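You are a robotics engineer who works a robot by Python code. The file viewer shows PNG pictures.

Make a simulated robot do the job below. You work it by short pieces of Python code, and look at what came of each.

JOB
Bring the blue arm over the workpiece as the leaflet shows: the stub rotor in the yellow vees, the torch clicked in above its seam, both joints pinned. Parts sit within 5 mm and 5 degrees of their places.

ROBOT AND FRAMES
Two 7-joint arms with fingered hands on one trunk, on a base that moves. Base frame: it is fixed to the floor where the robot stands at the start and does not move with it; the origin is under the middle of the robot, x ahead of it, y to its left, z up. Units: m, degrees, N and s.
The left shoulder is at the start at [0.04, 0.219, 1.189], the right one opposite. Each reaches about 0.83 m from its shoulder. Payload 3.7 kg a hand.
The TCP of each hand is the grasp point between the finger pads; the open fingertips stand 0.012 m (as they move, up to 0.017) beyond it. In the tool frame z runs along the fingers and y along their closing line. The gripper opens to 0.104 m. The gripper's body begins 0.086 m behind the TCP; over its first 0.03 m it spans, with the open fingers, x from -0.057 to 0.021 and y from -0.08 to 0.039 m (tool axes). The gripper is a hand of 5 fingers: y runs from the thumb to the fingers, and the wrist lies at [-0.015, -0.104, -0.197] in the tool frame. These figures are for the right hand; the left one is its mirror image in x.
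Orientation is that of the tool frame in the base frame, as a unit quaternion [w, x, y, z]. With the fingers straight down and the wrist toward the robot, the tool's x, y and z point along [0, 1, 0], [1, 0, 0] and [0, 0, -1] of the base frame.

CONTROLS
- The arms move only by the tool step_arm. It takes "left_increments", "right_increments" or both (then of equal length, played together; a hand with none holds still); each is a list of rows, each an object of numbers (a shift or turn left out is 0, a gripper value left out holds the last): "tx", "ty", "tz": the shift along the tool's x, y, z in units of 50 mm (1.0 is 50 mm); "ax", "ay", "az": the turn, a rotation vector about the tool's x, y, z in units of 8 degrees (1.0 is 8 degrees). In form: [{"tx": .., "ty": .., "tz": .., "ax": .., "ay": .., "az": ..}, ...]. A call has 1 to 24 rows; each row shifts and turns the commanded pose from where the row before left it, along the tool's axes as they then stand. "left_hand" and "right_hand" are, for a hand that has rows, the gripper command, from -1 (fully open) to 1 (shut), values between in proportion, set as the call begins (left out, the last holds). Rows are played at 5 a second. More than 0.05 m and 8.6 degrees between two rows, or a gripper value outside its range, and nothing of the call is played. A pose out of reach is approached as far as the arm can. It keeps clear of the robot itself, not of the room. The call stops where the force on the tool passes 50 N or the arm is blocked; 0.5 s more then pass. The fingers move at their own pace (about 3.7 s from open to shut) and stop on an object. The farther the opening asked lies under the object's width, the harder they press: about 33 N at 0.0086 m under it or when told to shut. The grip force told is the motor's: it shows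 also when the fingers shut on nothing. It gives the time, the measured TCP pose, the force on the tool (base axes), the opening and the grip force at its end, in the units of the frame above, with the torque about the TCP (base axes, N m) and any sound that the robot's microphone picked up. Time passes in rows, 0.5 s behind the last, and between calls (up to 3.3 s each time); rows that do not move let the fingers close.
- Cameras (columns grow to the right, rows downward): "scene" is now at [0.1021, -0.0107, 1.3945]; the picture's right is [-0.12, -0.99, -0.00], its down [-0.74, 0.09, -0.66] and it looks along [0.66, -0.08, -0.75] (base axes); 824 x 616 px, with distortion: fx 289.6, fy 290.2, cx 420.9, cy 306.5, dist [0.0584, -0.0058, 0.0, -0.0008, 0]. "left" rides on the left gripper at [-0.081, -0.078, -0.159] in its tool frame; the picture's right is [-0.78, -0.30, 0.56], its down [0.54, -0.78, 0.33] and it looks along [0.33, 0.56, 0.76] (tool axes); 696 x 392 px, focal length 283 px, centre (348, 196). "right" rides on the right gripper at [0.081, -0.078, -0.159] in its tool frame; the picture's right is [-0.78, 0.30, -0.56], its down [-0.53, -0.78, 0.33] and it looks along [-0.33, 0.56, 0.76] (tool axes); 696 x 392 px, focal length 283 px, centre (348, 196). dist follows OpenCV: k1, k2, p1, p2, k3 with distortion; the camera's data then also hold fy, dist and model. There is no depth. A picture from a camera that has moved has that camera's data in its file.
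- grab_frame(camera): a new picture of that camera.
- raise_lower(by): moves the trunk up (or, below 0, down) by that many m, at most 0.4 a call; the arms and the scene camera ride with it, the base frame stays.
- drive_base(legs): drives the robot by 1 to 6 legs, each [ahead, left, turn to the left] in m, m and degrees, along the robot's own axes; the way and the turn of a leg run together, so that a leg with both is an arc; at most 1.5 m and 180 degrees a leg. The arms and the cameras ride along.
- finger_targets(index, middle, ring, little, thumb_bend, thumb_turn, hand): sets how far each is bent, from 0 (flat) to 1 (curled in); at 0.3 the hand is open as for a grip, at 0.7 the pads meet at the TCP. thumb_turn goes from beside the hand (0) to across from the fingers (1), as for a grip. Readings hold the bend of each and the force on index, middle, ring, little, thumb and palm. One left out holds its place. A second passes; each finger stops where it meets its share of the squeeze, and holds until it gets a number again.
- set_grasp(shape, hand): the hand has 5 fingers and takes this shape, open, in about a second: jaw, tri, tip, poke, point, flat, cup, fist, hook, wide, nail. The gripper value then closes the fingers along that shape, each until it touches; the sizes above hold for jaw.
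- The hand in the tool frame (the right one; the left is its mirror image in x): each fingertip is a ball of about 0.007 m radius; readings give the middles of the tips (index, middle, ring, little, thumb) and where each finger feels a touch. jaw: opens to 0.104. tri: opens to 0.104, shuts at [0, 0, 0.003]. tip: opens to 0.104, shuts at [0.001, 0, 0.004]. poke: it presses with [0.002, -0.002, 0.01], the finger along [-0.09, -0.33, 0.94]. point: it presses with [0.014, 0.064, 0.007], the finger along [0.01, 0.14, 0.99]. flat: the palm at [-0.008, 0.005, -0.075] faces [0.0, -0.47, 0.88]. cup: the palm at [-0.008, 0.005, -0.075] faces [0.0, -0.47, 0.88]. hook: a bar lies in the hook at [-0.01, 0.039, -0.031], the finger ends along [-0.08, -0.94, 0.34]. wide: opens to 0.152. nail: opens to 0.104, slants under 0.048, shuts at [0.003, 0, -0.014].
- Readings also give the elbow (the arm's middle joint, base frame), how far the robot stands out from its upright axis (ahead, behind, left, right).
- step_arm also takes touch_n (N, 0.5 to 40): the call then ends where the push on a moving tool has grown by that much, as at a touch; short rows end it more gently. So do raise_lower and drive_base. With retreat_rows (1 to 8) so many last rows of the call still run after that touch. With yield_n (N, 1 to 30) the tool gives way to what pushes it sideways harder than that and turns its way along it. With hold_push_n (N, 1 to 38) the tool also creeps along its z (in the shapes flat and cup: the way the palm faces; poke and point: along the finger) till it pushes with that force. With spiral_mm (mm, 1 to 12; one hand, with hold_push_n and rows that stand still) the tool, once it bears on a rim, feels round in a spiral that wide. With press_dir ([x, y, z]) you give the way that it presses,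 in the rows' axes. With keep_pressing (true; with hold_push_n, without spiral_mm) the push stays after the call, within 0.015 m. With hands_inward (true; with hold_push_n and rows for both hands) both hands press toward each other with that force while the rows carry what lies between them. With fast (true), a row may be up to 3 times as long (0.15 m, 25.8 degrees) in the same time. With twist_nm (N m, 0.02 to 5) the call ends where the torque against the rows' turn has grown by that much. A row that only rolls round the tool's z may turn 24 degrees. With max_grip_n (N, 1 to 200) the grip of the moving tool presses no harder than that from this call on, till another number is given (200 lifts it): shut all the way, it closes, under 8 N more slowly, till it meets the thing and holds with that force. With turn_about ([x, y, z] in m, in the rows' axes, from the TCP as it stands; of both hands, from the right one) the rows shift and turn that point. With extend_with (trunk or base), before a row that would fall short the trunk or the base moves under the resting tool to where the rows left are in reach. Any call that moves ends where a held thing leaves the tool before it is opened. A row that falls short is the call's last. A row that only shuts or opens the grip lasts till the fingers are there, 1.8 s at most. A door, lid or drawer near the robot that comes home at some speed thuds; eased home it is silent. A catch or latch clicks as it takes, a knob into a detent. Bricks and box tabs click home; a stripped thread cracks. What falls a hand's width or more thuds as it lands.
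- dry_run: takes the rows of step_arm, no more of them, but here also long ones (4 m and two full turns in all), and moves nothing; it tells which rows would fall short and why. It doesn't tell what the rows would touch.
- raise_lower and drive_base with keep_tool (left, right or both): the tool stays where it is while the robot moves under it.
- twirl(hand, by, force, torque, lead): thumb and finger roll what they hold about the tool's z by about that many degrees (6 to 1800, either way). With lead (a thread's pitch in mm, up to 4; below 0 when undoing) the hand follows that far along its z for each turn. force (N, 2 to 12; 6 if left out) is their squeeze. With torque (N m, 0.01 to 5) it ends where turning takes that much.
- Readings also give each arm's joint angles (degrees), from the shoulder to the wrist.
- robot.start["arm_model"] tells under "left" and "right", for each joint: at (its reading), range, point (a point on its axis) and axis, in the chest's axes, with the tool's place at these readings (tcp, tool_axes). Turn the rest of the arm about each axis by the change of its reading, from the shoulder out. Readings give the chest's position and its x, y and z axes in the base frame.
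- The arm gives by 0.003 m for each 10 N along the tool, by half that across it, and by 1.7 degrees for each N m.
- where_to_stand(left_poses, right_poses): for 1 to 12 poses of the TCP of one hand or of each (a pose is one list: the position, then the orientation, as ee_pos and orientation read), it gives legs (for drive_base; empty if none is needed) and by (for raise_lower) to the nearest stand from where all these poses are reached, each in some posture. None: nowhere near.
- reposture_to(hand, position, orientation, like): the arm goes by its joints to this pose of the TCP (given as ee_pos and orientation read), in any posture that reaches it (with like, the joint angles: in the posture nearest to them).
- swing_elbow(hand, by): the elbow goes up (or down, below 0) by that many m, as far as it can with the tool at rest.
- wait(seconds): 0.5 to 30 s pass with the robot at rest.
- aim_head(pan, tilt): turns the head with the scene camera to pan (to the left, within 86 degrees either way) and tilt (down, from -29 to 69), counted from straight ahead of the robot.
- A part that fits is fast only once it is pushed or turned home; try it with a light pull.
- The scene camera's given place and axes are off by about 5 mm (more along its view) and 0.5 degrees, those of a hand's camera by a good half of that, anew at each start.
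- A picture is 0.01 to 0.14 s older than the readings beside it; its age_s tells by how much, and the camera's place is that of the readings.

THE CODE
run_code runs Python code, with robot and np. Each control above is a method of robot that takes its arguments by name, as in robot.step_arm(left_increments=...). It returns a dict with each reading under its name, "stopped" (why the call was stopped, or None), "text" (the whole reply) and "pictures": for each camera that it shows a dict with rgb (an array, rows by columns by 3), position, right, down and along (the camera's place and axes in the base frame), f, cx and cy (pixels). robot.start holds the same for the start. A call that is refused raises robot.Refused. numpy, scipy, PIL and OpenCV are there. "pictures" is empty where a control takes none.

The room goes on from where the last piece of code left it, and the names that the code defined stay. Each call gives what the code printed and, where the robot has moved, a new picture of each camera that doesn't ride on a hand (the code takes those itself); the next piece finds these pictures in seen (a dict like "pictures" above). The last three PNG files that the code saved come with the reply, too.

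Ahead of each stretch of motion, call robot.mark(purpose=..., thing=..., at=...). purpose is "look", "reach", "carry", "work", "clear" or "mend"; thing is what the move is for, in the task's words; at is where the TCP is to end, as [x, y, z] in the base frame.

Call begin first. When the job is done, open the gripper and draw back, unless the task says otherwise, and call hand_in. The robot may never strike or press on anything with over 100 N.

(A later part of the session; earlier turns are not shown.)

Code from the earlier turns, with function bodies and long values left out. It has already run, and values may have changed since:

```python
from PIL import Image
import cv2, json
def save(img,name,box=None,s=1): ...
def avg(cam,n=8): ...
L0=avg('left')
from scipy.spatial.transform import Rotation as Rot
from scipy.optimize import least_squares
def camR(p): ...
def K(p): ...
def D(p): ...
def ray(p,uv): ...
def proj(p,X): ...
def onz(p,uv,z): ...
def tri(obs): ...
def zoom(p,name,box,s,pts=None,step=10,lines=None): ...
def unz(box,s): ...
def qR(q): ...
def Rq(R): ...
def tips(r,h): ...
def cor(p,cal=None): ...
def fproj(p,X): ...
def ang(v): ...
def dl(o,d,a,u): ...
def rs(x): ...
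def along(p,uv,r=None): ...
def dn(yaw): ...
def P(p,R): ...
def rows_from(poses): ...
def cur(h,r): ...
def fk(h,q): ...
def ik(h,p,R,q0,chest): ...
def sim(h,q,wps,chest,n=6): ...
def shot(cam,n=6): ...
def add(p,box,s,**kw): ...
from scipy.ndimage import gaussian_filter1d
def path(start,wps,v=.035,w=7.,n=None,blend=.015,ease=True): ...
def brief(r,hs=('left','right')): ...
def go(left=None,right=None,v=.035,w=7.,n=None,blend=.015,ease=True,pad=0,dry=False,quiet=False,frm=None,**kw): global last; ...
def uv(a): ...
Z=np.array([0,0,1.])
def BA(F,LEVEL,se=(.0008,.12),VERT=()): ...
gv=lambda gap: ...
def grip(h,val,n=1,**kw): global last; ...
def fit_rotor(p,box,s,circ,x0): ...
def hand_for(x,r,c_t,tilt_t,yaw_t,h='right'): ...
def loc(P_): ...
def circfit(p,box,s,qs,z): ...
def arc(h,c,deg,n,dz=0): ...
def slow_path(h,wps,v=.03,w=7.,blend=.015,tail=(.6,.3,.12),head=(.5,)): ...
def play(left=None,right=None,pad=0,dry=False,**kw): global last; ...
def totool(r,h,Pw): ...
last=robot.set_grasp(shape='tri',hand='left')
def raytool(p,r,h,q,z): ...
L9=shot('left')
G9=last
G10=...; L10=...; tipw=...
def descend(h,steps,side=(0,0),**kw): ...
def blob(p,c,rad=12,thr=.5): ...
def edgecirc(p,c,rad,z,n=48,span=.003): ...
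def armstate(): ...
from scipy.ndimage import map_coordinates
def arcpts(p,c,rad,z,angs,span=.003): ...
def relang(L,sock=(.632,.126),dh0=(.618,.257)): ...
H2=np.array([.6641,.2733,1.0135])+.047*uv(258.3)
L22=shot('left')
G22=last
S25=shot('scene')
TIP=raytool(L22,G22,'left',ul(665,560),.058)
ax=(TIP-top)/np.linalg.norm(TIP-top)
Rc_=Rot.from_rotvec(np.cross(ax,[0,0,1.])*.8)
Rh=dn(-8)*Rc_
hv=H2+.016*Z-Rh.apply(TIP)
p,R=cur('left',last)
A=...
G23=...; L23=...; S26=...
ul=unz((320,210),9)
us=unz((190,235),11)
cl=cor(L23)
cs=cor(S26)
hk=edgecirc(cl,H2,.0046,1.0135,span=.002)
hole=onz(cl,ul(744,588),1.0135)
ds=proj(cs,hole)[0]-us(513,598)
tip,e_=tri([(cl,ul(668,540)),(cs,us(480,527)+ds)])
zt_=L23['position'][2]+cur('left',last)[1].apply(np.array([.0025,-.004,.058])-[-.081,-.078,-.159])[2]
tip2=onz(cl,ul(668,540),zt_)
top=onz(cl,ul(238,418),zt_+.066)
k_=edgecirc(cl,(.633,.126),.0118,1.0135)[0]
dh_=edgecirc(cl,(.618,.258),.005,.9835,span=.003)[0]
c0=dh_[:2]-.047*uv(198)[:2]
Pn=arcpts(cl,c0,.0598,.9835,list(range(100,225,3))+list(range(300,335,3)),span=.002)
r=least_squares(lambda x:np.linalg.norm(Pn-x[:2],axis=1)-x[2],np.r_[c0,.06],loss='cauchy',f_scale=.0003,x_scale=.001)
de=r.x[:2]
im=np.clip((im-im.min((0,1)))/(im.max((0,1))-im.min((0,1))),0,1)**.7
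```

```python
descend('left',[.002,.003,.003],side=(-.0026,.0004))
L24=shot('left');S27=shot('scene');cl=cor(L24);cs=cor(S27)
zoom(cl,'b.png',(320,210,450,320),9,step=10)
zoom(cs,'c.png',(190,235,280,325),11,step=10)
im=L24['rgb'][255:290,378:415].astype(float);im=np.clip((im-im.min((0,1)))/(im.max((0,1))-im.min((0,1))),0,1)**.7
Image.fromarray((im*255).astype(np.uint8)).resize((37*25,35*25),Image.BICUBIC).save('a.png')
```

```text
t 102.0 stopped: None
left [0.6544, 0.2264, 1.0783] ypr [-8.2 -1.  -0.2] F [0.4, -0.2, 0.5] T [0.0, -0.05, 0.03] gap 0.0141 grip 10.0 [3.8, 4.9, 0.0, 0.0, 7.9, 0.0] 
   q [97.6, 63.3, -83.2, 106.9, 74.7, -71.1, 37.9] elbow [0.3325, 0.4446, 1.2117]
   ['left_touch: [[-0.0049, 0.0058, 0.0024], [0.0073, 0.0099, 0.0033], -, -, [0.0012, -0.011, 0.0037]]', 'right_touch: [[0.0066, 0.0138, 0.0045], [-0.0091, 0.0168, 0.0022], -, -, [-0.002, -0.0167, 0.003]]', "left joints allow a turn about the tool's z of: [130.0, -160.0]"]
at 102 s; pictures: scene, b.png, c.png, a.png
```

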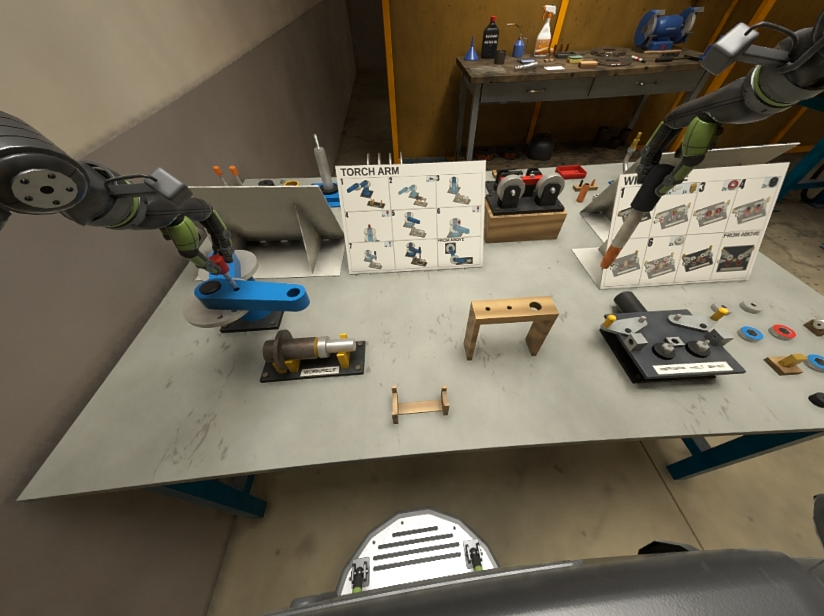

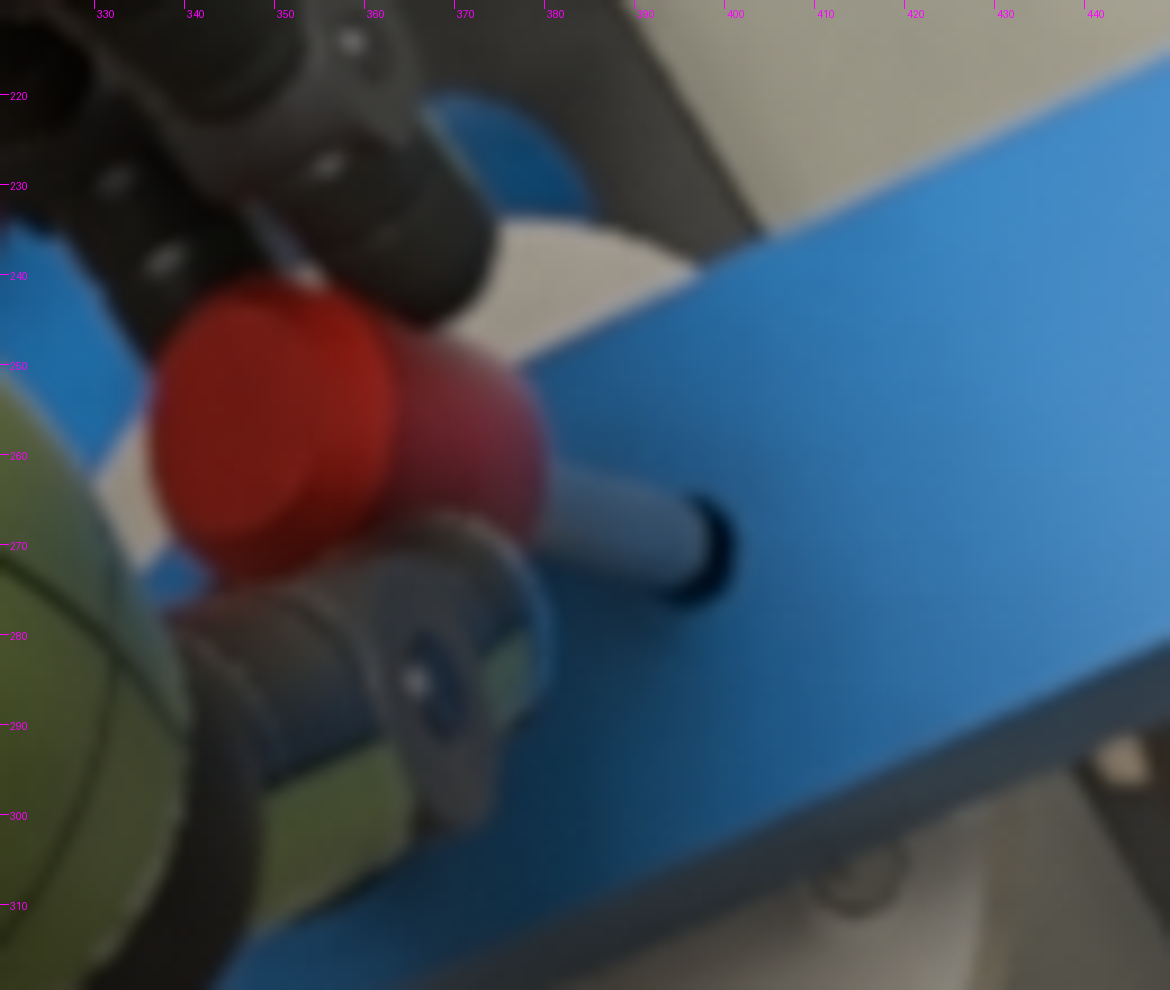

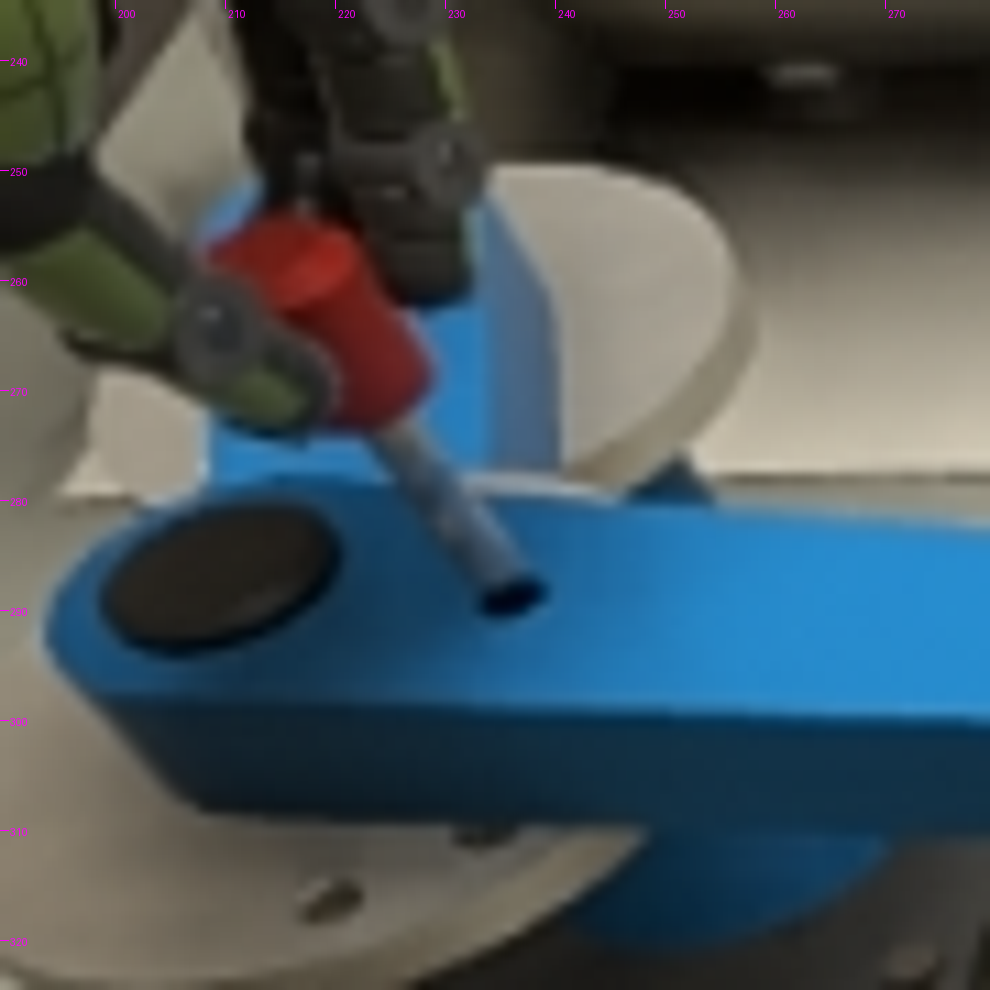

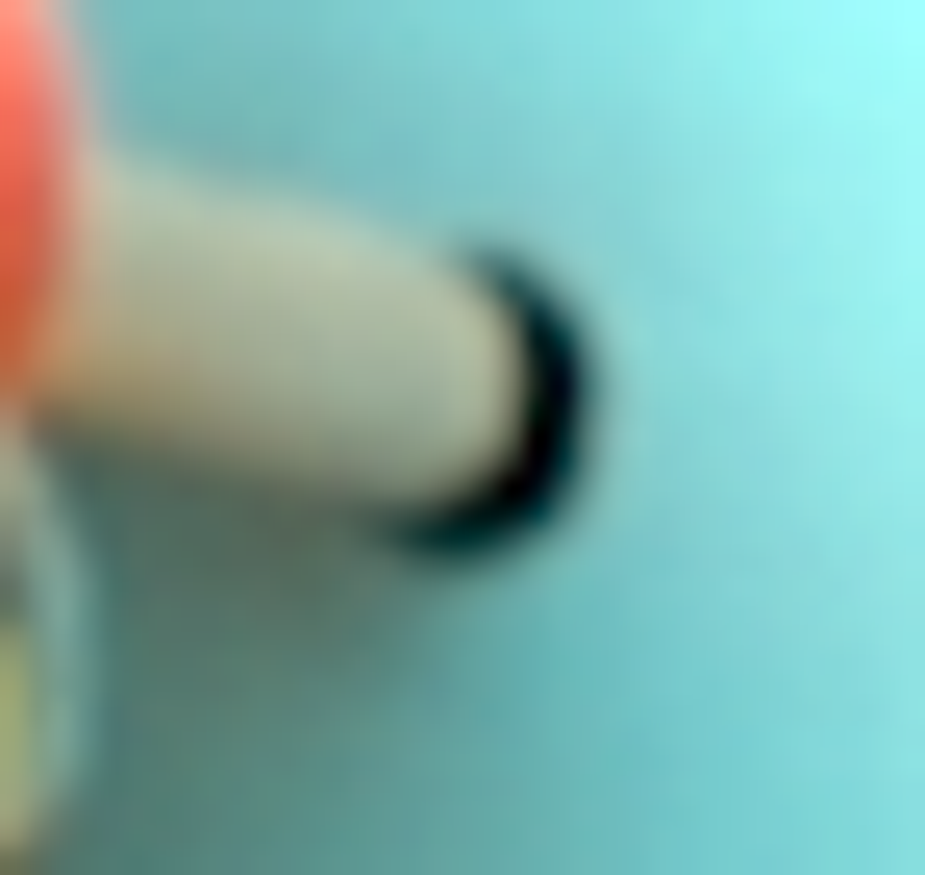

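```python
p,R=cur('left',last);A=[(p,R)];z=0
for s_ in [.002]*4+[.0048]*5+[.002]*3+[.003]*2+[.002]*3:
    z+=s_;A.append((p+np.array([-.001*np.clip((z-.012)/.02,0,1),-.0005*np.clip((z-.008)/.02,0,1),-z]),R))
play(left=A,touch_n=4,max_grip_n=18)
L25=shot('left');S28=shot('scene');cl=cor(L25);cs=cor(S28)
zoom(cl,'b.png',(320,210,450,320),9,step=10)
zoom(cs,'c.png',(190,235,280,325),11,step=10)
```

```text
t 105.9 stopped: stopped in row 17 (left hand): the force on the tool changed by as much as was asked; the commanded pose now lies on the row's line, as far along as the tool got
left [0.6531, 0.225, 1.0333] ypr [-8.2 -1.  -0.2] F [0.3, -1.0, 0.9] T [-0.03, -0.03, 0.02] gap 0.0139 grip 16.9 [8.3, 10.0, 0.0, 0.0, 15.1, 0.1] 
   q [92.1, 64.4, -84.7, 108.8, 69.7, -66.2, 40.2] elbow [0.326, 0.4452, 1.1969]
   ['left_touch: [[-0.0058, 0.0065, 0.0034], [0.006, 0.01, 0.0031], -, -, [0.0015, -0.0117, 0.0032]]', 'right_touch: [[0.0076, 0.0142, 0.0046], [-0.0071, 0.0167, 0.0031], -, -, [-0.0011, -0.0156, 0.0031]]', "left joints allow a turn about the tool's z of: [180.0, -160.0]", "stopped in row 17 (left hand): the force on the tool changed by as much as was asked; the commanded pose now lies on the row's line, as far along as the tool got"]
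at 106 s; pictures: scene, b.png, c.png
```

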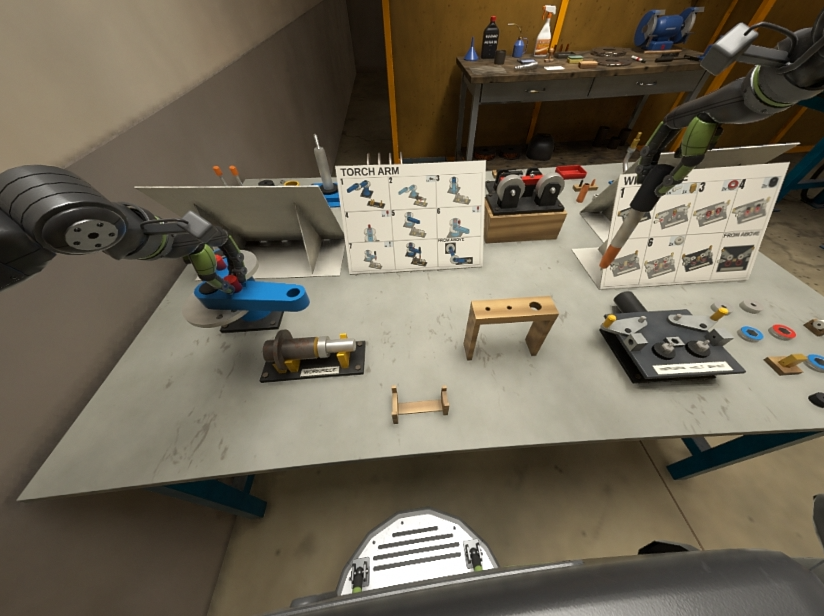

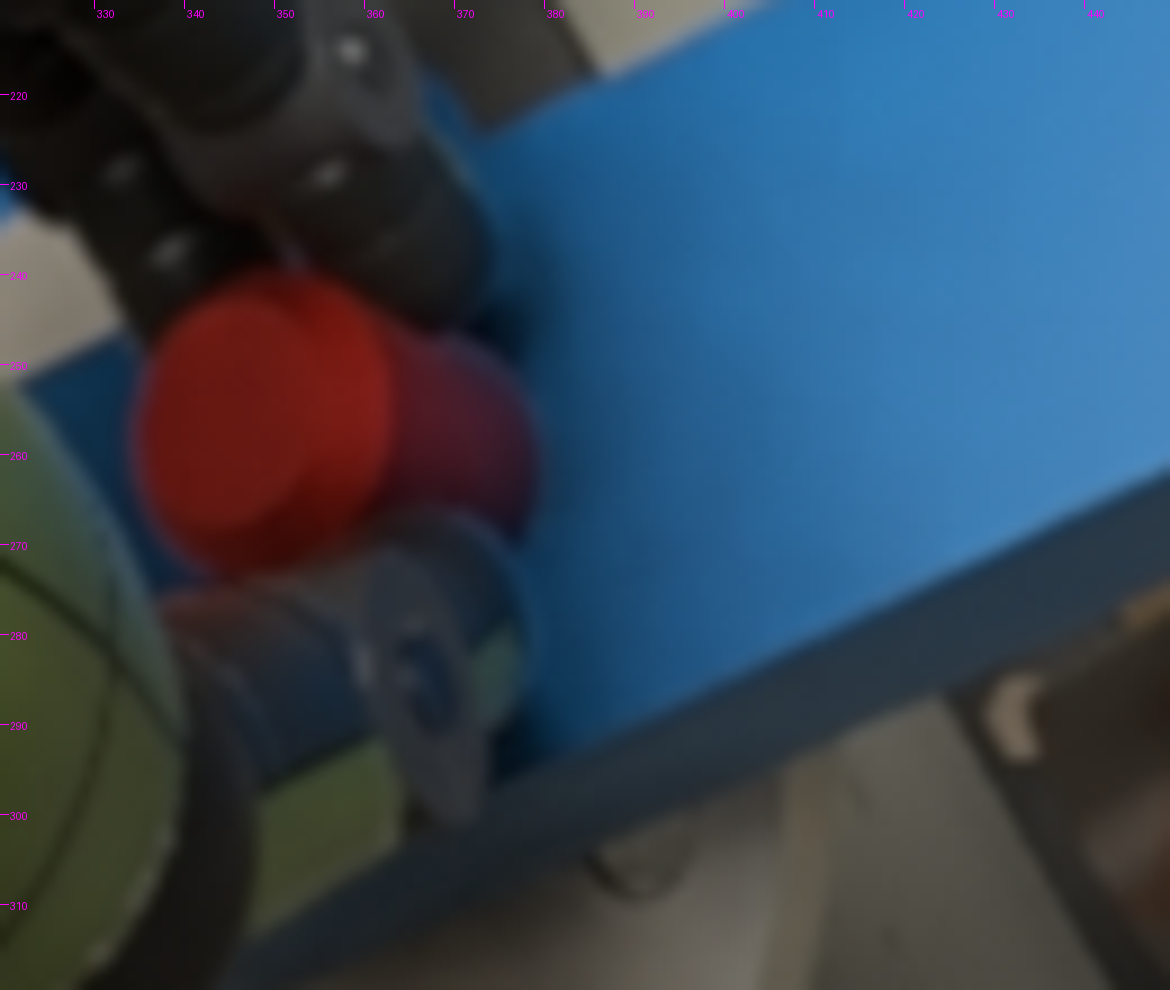

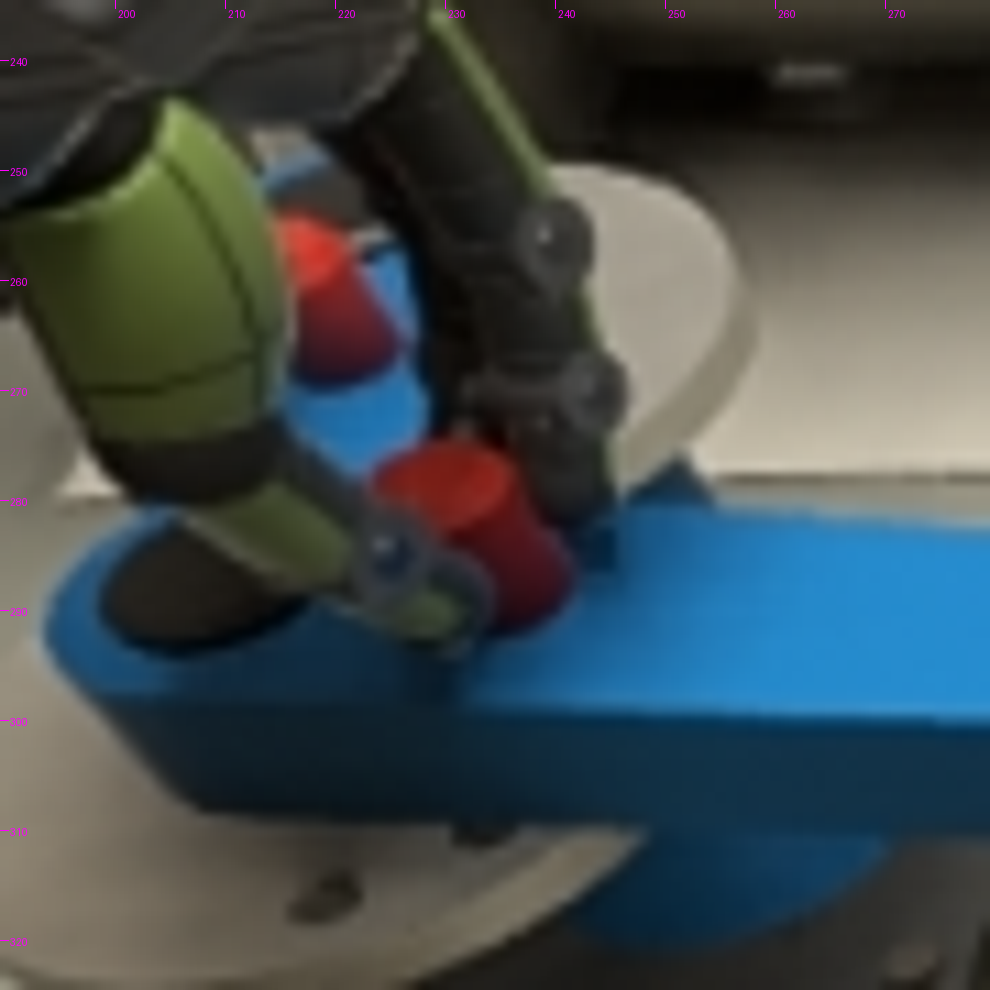

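```python
p,R=cur('left',last)
robot.mark(purpose='work',thing='pin',at=list(map(float,p-.001*Z)))
descend('left',[.003,.003],pad=2)
if last['left_wrist_force'][2]>3:
    p,R=cur('left',last)
    robot.mark(purpose='clear',thing='pin',at=[.57,.30,1.11])
    play(left=[(p,R),(p+.004*Z,R),(p+.006*Z,R)],left_hand=gv(.05))
R20=shot('right');S29=shot('scene');G29=last
zoom(cor(R20),'a.png',(235,205,395,305),8,step=10)
zoom(cor(S29),'b.png',(580,140,700,285),7,step=10)
```

```text
t 106.7 stopped: None
left [0.654, 0.2245, 1.0327] ypr [-8.2 -1.3 -0.4] F [-0.9, 0.6, 10.4] T [-0.01, 0.03, 0.0] gap 0.0146 grip 18.0 [8.8, 10.7, 0.1, 0.1, 17.2, 0.0] 
   q [91.7, 64.4, -84.6, 108.8, 69.2, -65.7, 40.4] elbow [0.3252, 0.4455, 1.194]
   ['left_mean force: [-0.77, 0.25, 9.8]', 'left_touch: [[-0.0051, 0.0066, 0.0036], [0.0063, 0.0107, 0.0022], -, -, [0.0007, -0.0114, 0.0034]]', 'right_mean force: [-0.02, -0.31, -3.31]', 'right_touch: [[0.0065, 0.0143, 0.0043], [-0.0064, 0.0172, 0.0032], -, -, [-0.001, -0.0157, 0.0024]]', "left joints allow a turn about the tool's z of: [180.0, -160.0]"]
t 107.6 stopped: None
left [0.6524, 0.2252, 1.031] ypr [-8.2 -1.  -0.2] F [0.4, 0.3, -0.2] T [-0.03, 0.02, -0.01] gap 0.0405 grip 0.2 [0.1, 0.0, 0.0, 0.0, 0.0, 0.1] 
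   q [91.9, 64.5, -84.5, 109.0, 69.6, -66.2, 40.3] elbow [0.3263, 0.4448, 1.1925]
   ['right_touch: [[0.0059, 0.0154, 0.0044], [-0.0063, 0.0178, 0.0033], -, -, [0.0001, -0.0165, 0.0028]]', "left joints allow a turn about the tool's z of: [180.0, -160.0]"]
at 108 s; pictures: scene, a.png, b.png
```

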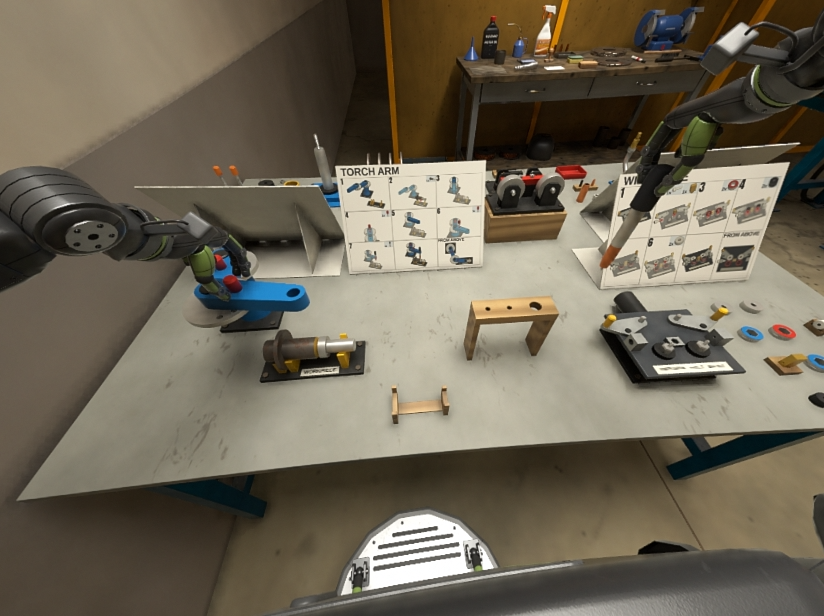

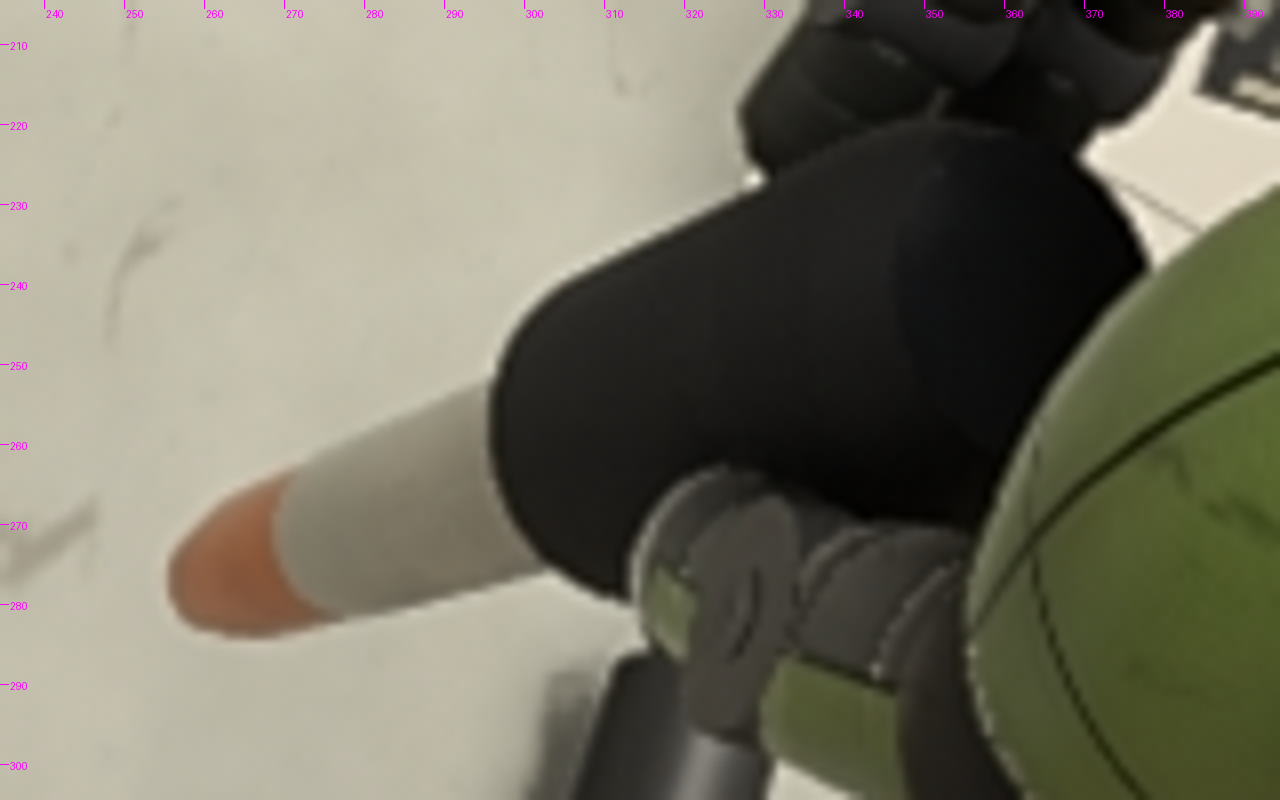

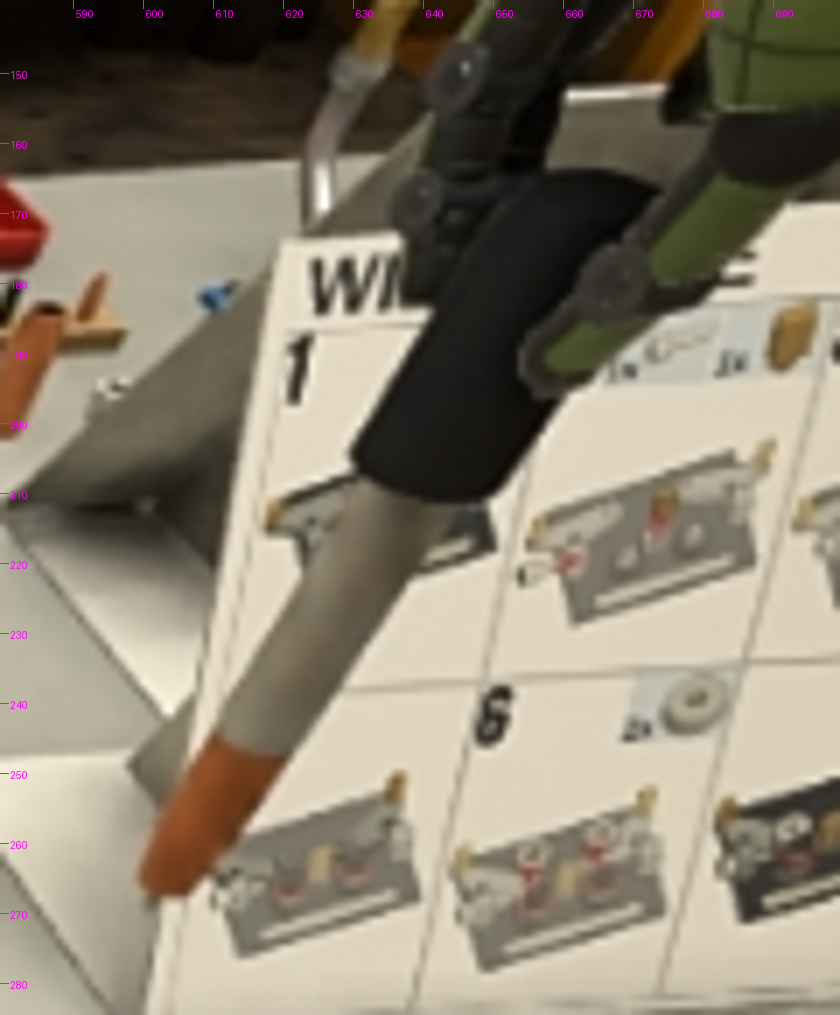

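```python
ur=unz((235,205),8);us=unz((580,140),7);cr=cor(R20);cs=cor(S29)
for a,b in(((212,582),(165,878)),((335,541),(255,737)),((622,436),(424,465))):
    t,e_=tri([(cr,ur(*a)),(cs,us(*b))]);print(totool(G29,'right',t),e_)
def circ_tool(p,r,h,box,s,qs,z):
    u=unz(box,s);Pn=np.array([raytool(p,r,h,u(*q),z)[:2] for q in qs])
    f=least_squares(lambda x:np.linalg.norm(Pn-x[:2],axis=1)-x[2],np.r_[0,0,.012]);return f.x
print(circ_tool(R20,G29,'right',(235,205),8,[(300,467),(280,495),(272,535),(280,575),(305,605),(338,620)],.134))
print(circ_tool(R20,G29,'right',(235,205),8,[(560,288),(515,332),(492,385),(490,450),(510,520),(555,570),(610,598)],.042))
print(raytool(R20,G29,'right',ur(212,582),.174))
L26=shot('left');k=edgecirc(cor(L26),(.633,.126),.0118,1.0135)[0];print(k,loc(np.r_[k[:2],0]))
SK=np.r_[k[:2],1.0135]
Rt=dn(32);TT=np.array([0,0,.174])
hv=SK+.028*Z-Rt.apply(TT)
p,R=cur('right',last);pl,Rl=cur('left',last)
Ar=slow_path('right',[(np.array([.645,-.2,1.225]),dn(5)),(hv+np.array([0,-.03,.02]),Rt),(hv,Rt)],v=.038,head=(.2,.45,.75),tail=(.75,.5,.3,.15))
Al=slow_path('left',[(pl+.05*Z,Rl),(np.array([.575,.31,1.11]),dn(-35))],v=.025,head=(.3,.6),tail=(.6,.3),blend=.01)
play(left=Al,right=Ar+[(hv-.165*Z,Rt)],dry=True)
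ch=np.array(last['chest position'])
sim('right',last['right_joint angles'],[(np.array([.645,-.2,1.225]),dn(5)),(hv,Rt),(hv-.16*Z,Rt)],ch);sim('left',last['left_joint angles'],[Al[-1]],ch)
```

```text
[-0.0017 -0.0003  0.1722] [array([0. , 0.1]), array([-0.1, -0. ])]
[-0.001  -0.0016  0.1206] [array([0.1, 0.2]), array([-0.2, -0. ])]
[ 0.0002 -0.0024  0.0395] [array([0.2, 0.3]), array([-0.2, -0. ])]
[-0.0067  0.0045  0.0114]
[-0.0022 -0.0001  0.0163]
[-0.002   0.0002  0.174 ]
[0.6332 0.1266 0.0117] [  3.  -75.2]
22 every row is in reach
left fingertips at the last pose, as now bent (base frame): [[0.596, 0.284, 1.108], [0.605, 0.298, 1.108], [0.583, 0.335, 1.174], [0.588, 0.344, 1.179], [0.547, 0.329, 1.109]]
right fingertips at the last pose, as now bent (base frame): [[0.645, 0.143, 1.046], [0.656, 0.131, 1.047], [0.644, 0.103, 1.115], [0.648, 0.092, 1.121], [0.616, 0.116, 1.047]]
[ 0.645 -0.2    1.225] [ 103.   36.  -63.   95. -106.  101. -131.] 0.0 elbow [ 0.429 -0.44   1.258]
[0.6332 0.1266 1.2155] [ 107.  -11.  -67.   59. -109.   86. -142.] 0.0 elbow [ 0.462 -0.191  1.287]
[0.6332 0.1266 1.0555] [  91.   -5.  -78.   75. -120.   77. -131.] 0.0 elbow [ 0.485 -0.221  1.195]
[0.575 0.31  1.11 ] [ 98.  80. -76. 104. 103. -74. -10.] 0.0 elbow [0.242 0.479 1.202]
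at 108 s; pictures: scene
```

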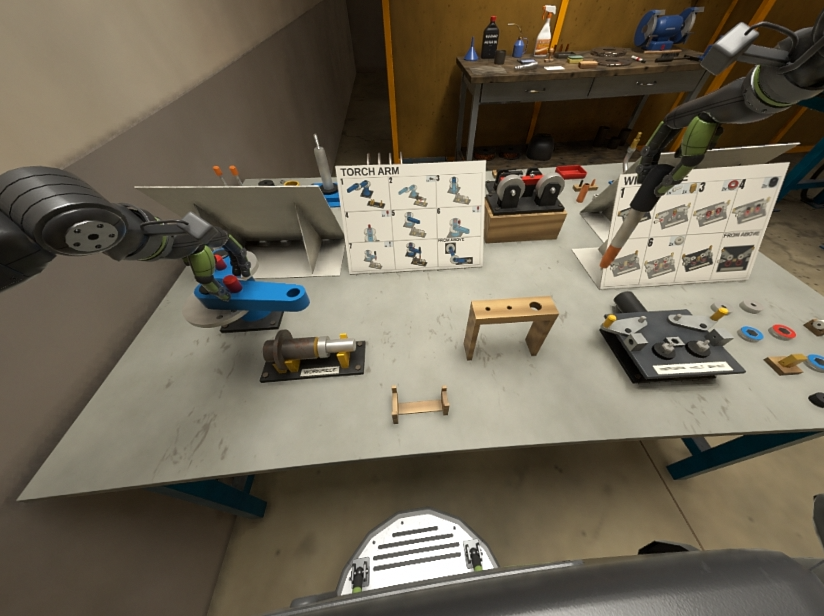

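```python
TT=np.array([-.0018,-.0001,.173]);hv=SK+.028*Z-Rt.apply(TT)
Ar=slow_path('right',[(np.array([.645,-.2,1.225]),dn(5)),(hv+np.array([0,-.03,.02]),Rt),(hv,Rt)],v=.038,head=(.2,.45,.75),tail=(.75,.5,.3,.15))
robot.mark(purpose='carry',thing='torch',at=list(map(float,SK+.042*Z)))
play(left=Al,right=Ar,pad=1,left_hand=-1.)
R21=shot('right');S30=shot('scene');L27=shot('left');G30=last
tt=cur('right',last)[0]+cur('right',last)[1].apply(TT)
zoom(cor(R21),'a.png',(225,215,385,315),8,step=10,pts=[SK,tt])
zoom(cor(S30),'b.png',(190,170,330,320),7,step=10,pts=[SK,tt])
zoom(cor(L27),'c.png',(340,0,600,170),5,step=20,pts=[SK,tt])
```

```text
t 113.1 stopped: None
left [0.5747, 0.31, 1.1118] ypr [-34.7  -0.    0.2] F [-0.4, 0.3, 0.2] T [-0.01, 0.02, 0.02] gap 0.0975 grip 0.1 [0.1, 0.0, 0.0, 0.0, 0.0, 0.0] 
   q [96.4, 80.4, -73.6, 104.8, 102.3, -74.9, -8.6] elbow [0.2428, 0.4787, 1.2023]
right [0.6331, 0.1283, 1.2124] ypr [32.1  0.   0.2] F [-0.1, -0.1, -2.8] T [0.01, -0.03, -0.03] gap 0.0238 grip 21.9 [10.8, 11.1, 0.0, 0.0, 19.1, 0.0] 
   q [114.8, -7.9, -80.2, 60.7, -95.0, 78.1, -139.5] elbow [0.4534, -0.2059, 1.3217]
   ['right_touch: [[0.0062, 0.0142, 0.0037], [-0.0084, 0.0172, 0.0026], -, -, [-0.0013, -0.0157, 0.0028]]', "left joints allow a turn about the tool's z of: [130.0, -190.0]", "right joints allow a turn about the tool's z of: [30.0, -20.0]"]
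at 115 s; pictures: scene, a.png, b.png, c.png
```

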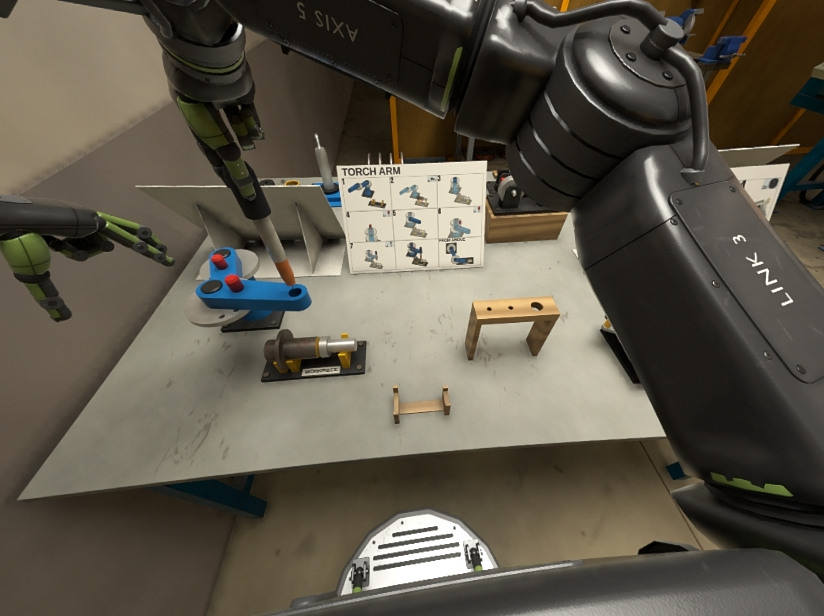

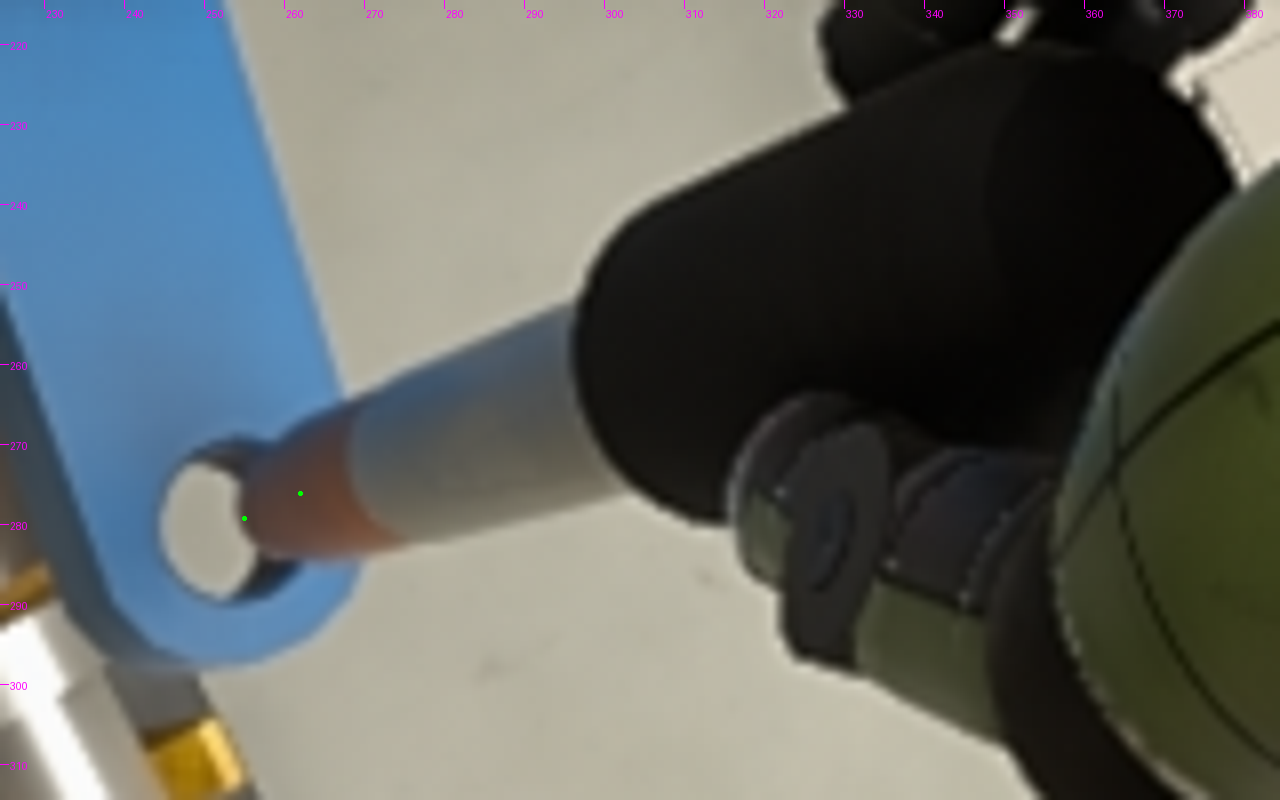

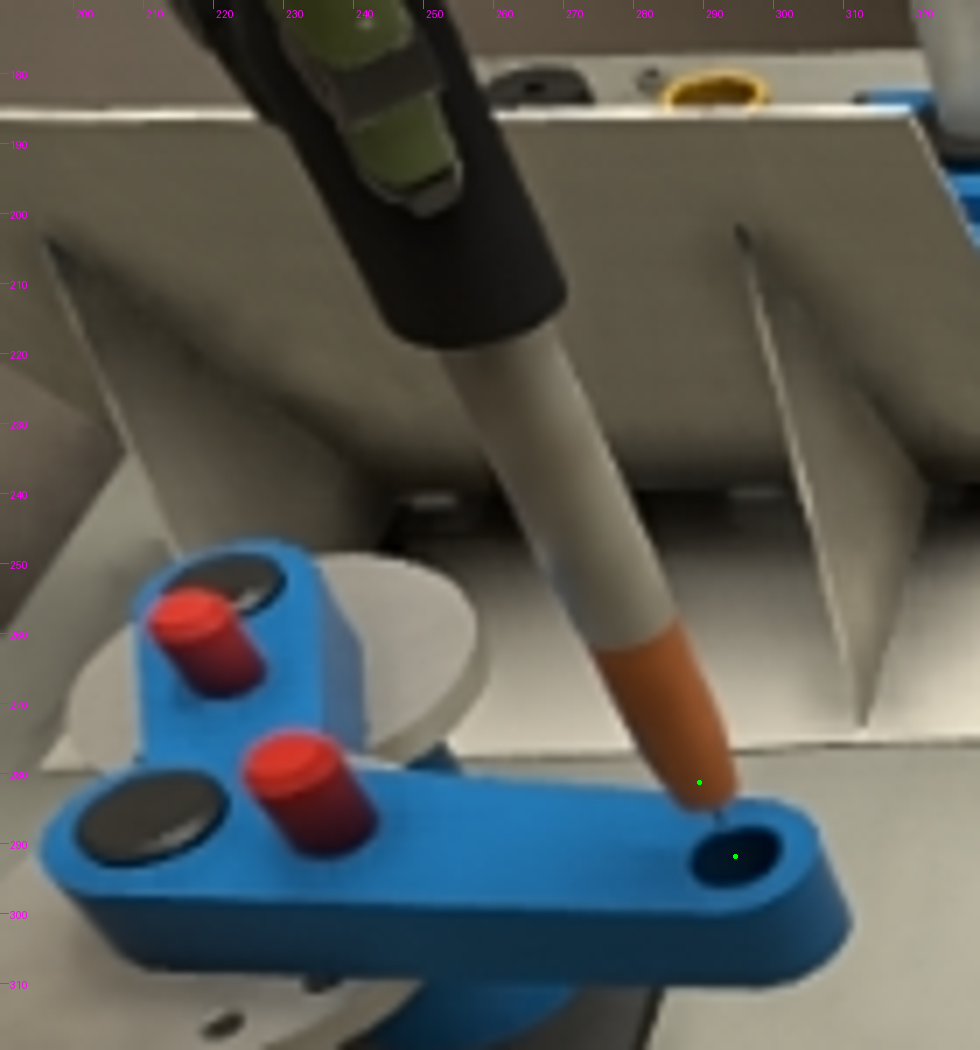

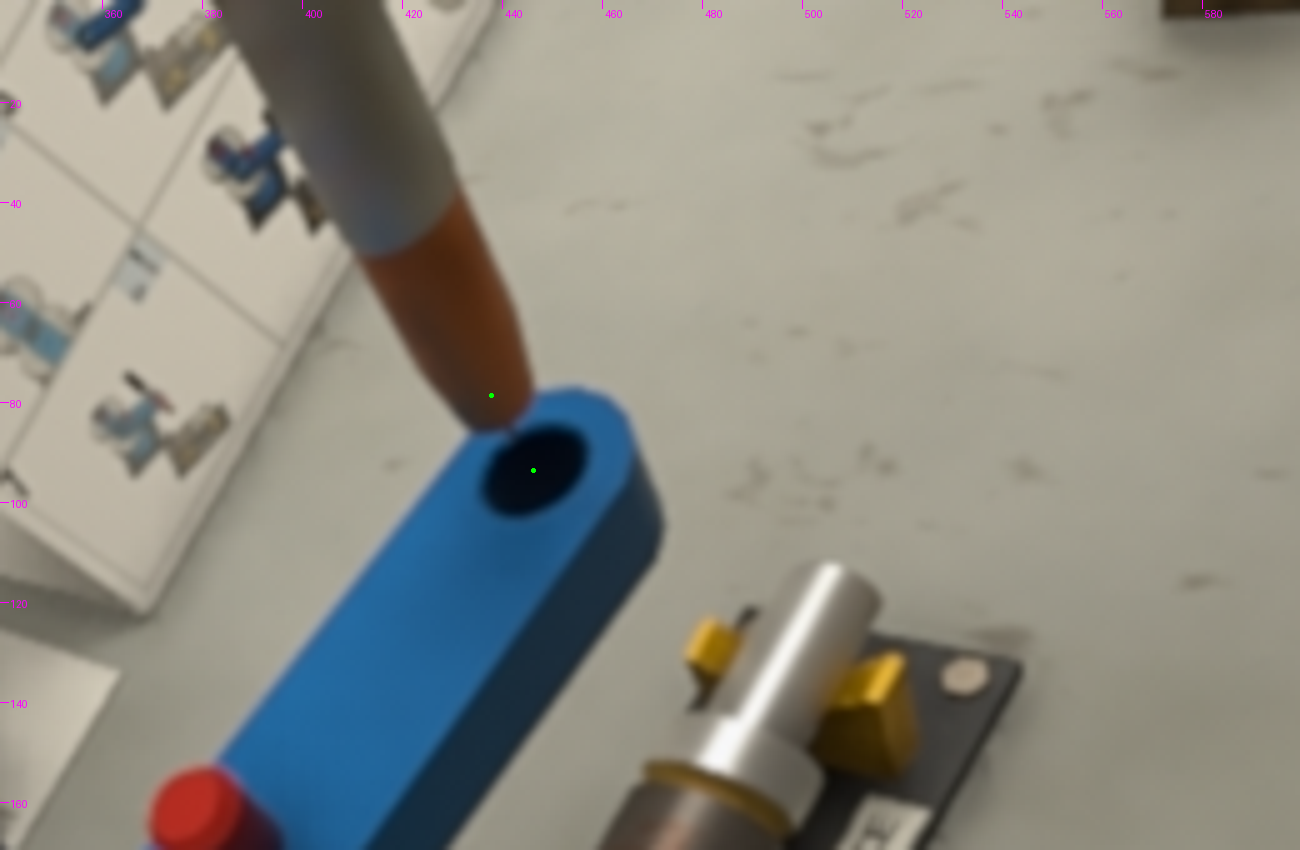

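```python
ur=unz((225,215),8);us=unz((190,170),7);ul=unz((340,0),5)
cr,cs,cl=cor(R21),cor(S30),cor(L27)
def shiftcam(c,q):
    c=dict(c);o,d=ray(c,q);v=SK-o;c['position']=o+(v-d*(v@d));return c
cr=shiftcam(cr,ur(236,520));cs=shiftcam(cs,us(736,857));cl=shiftcam(cl,ul(535,470))
def silfit(cams,x0,zs,rad=.011):
    x=np.array(x0,float)
    for it in range(3):
        obs=[]
        a=np.array([x[0],x[1],SK[2]]);d=np.array([x[2],x[3],1.]);d/=np.linalg.norm(d)
        for c,zz in zip(cams,zs):
            im=cv2.GaussianBlur(c['rgb'].astype(np.float32),(0,0),.5)
            for z in zz:
                P_=a+d*z;n=np.cross(d,P_-c['position']);n/=np.linalg.norm(n)
                for sg in(-1,1):
                    W=P_+np.outer(np.linspace(rad-.0035,rad+.0035,57)*sg,n);q=proj(c,W)
                    if q[:,1].min()<1: continue
                    v=np.array([map_coordinates(im[...,k],[q[:,1],q[:,0]],order=3) for k in range(3)]).T
                    gq=gaussian_filter1d(np.linalg.norm(np.gradient(v,axis=0),axis=1),2);obs.append(ray(c,q[np.argmax(gq)]))
        def f(x): 
            d=np.array([x[2],x[3],1.]);d/=np.linalg.norm(d);return [dl(o,r_,np.array([x[0],x[1],SK[2]]),d)-x[4] for o,r_ in obs]
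        r=least_squares(f,x,loss='cauchy',f_scale=.0004,x_scale=[.001,.001,.01,.01,.001]);x=r.x
    print('offset at socket',(x[:2]-SK[:2])*1000,'tilt',np.degrees(x[2:4]),'rad',x[4],np.median(np.abs(r.fun))*1000,len(obs));return x
xt=silfit([cr,cs,cl],[SK[0],SK[1],0,0,.011],[np.linspace(.08,.115,6),np.linspace(.062,.145,12),np.linspace(.062,.12,10)])
t,e_=tri([(cr,ur(284,506)),(cs,us(710,792)),(cl,ul(501,404))]);print(t-SK,e_)
t,e_=tri([(cs,us(723,823)),(cl,ul(516,437))]);print('wire',t-SK,e_)
```

```text
offset at socket [3.7148 0.5171] tilt [-1.2791 -0.6901] rad 0.010820443403313753 0.343310759363823 53
[ 0.0006 -0.0004  0.022 ] [array([ 0.3, -0.2]), array([-0.1,  0.3]), array([ 0.1, -0.3])]
wire [ 0.001  -0.0002  0.0112] [array([-0. ,  0.1]), array([-0.1, -0.1])]
at 115 s; pictures: none, as the robot has not moved
```

```python
t1,e_=tri([(cr,ur(414,465)),(cs,us(637,630)),(cl,ul(408,217))]);print(t1-SK,e_)
t2,e_=tri([(cr,ur(702,357)),(cs,us(476,307))]);print(t2-SK,e_)
print('tcp',cur('right',last)[0]-SK)
def cyl(c,a,b,rad):
    d=(b-a)/np.linalg.norm(b-a);n=np.cross(d,a-c['position']);n/=np.linalg.norm(n);return [np.array([a+sg*n*rad,b+sg*n*rad]) for sg in(-1,1)]
a=SK+np.array([.0007,0,.05]);b=SK+np.array([.0003,.0005,.155])
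zoom(cr,'a.png',(225,215,385,315),8,step=10,lines=cyl(cr,a,b,.011))
zoom(cs,'b.png',(230,190,320,310),8,step=10,lines=cyl(cs,a,b,.011))
zoom(cl,'c.png',(370,0,490,120),8,step=20,lines=cyl(cl,a,b,.011))
```

```text
[ 0.001  -0.001   0.0731] [array([ 0.4, -0.6]), array([-0.1,  0.4]), array([ 0.3, -0.7])]
[-0.0007 -0.0005  0.1569] [array([0.4, 0.1]), array([-0.2,  0.2])]
tcp [-0.0001  0.0017  0.1989]
at 115 s; pictures: a.png, b.png, c.png
```

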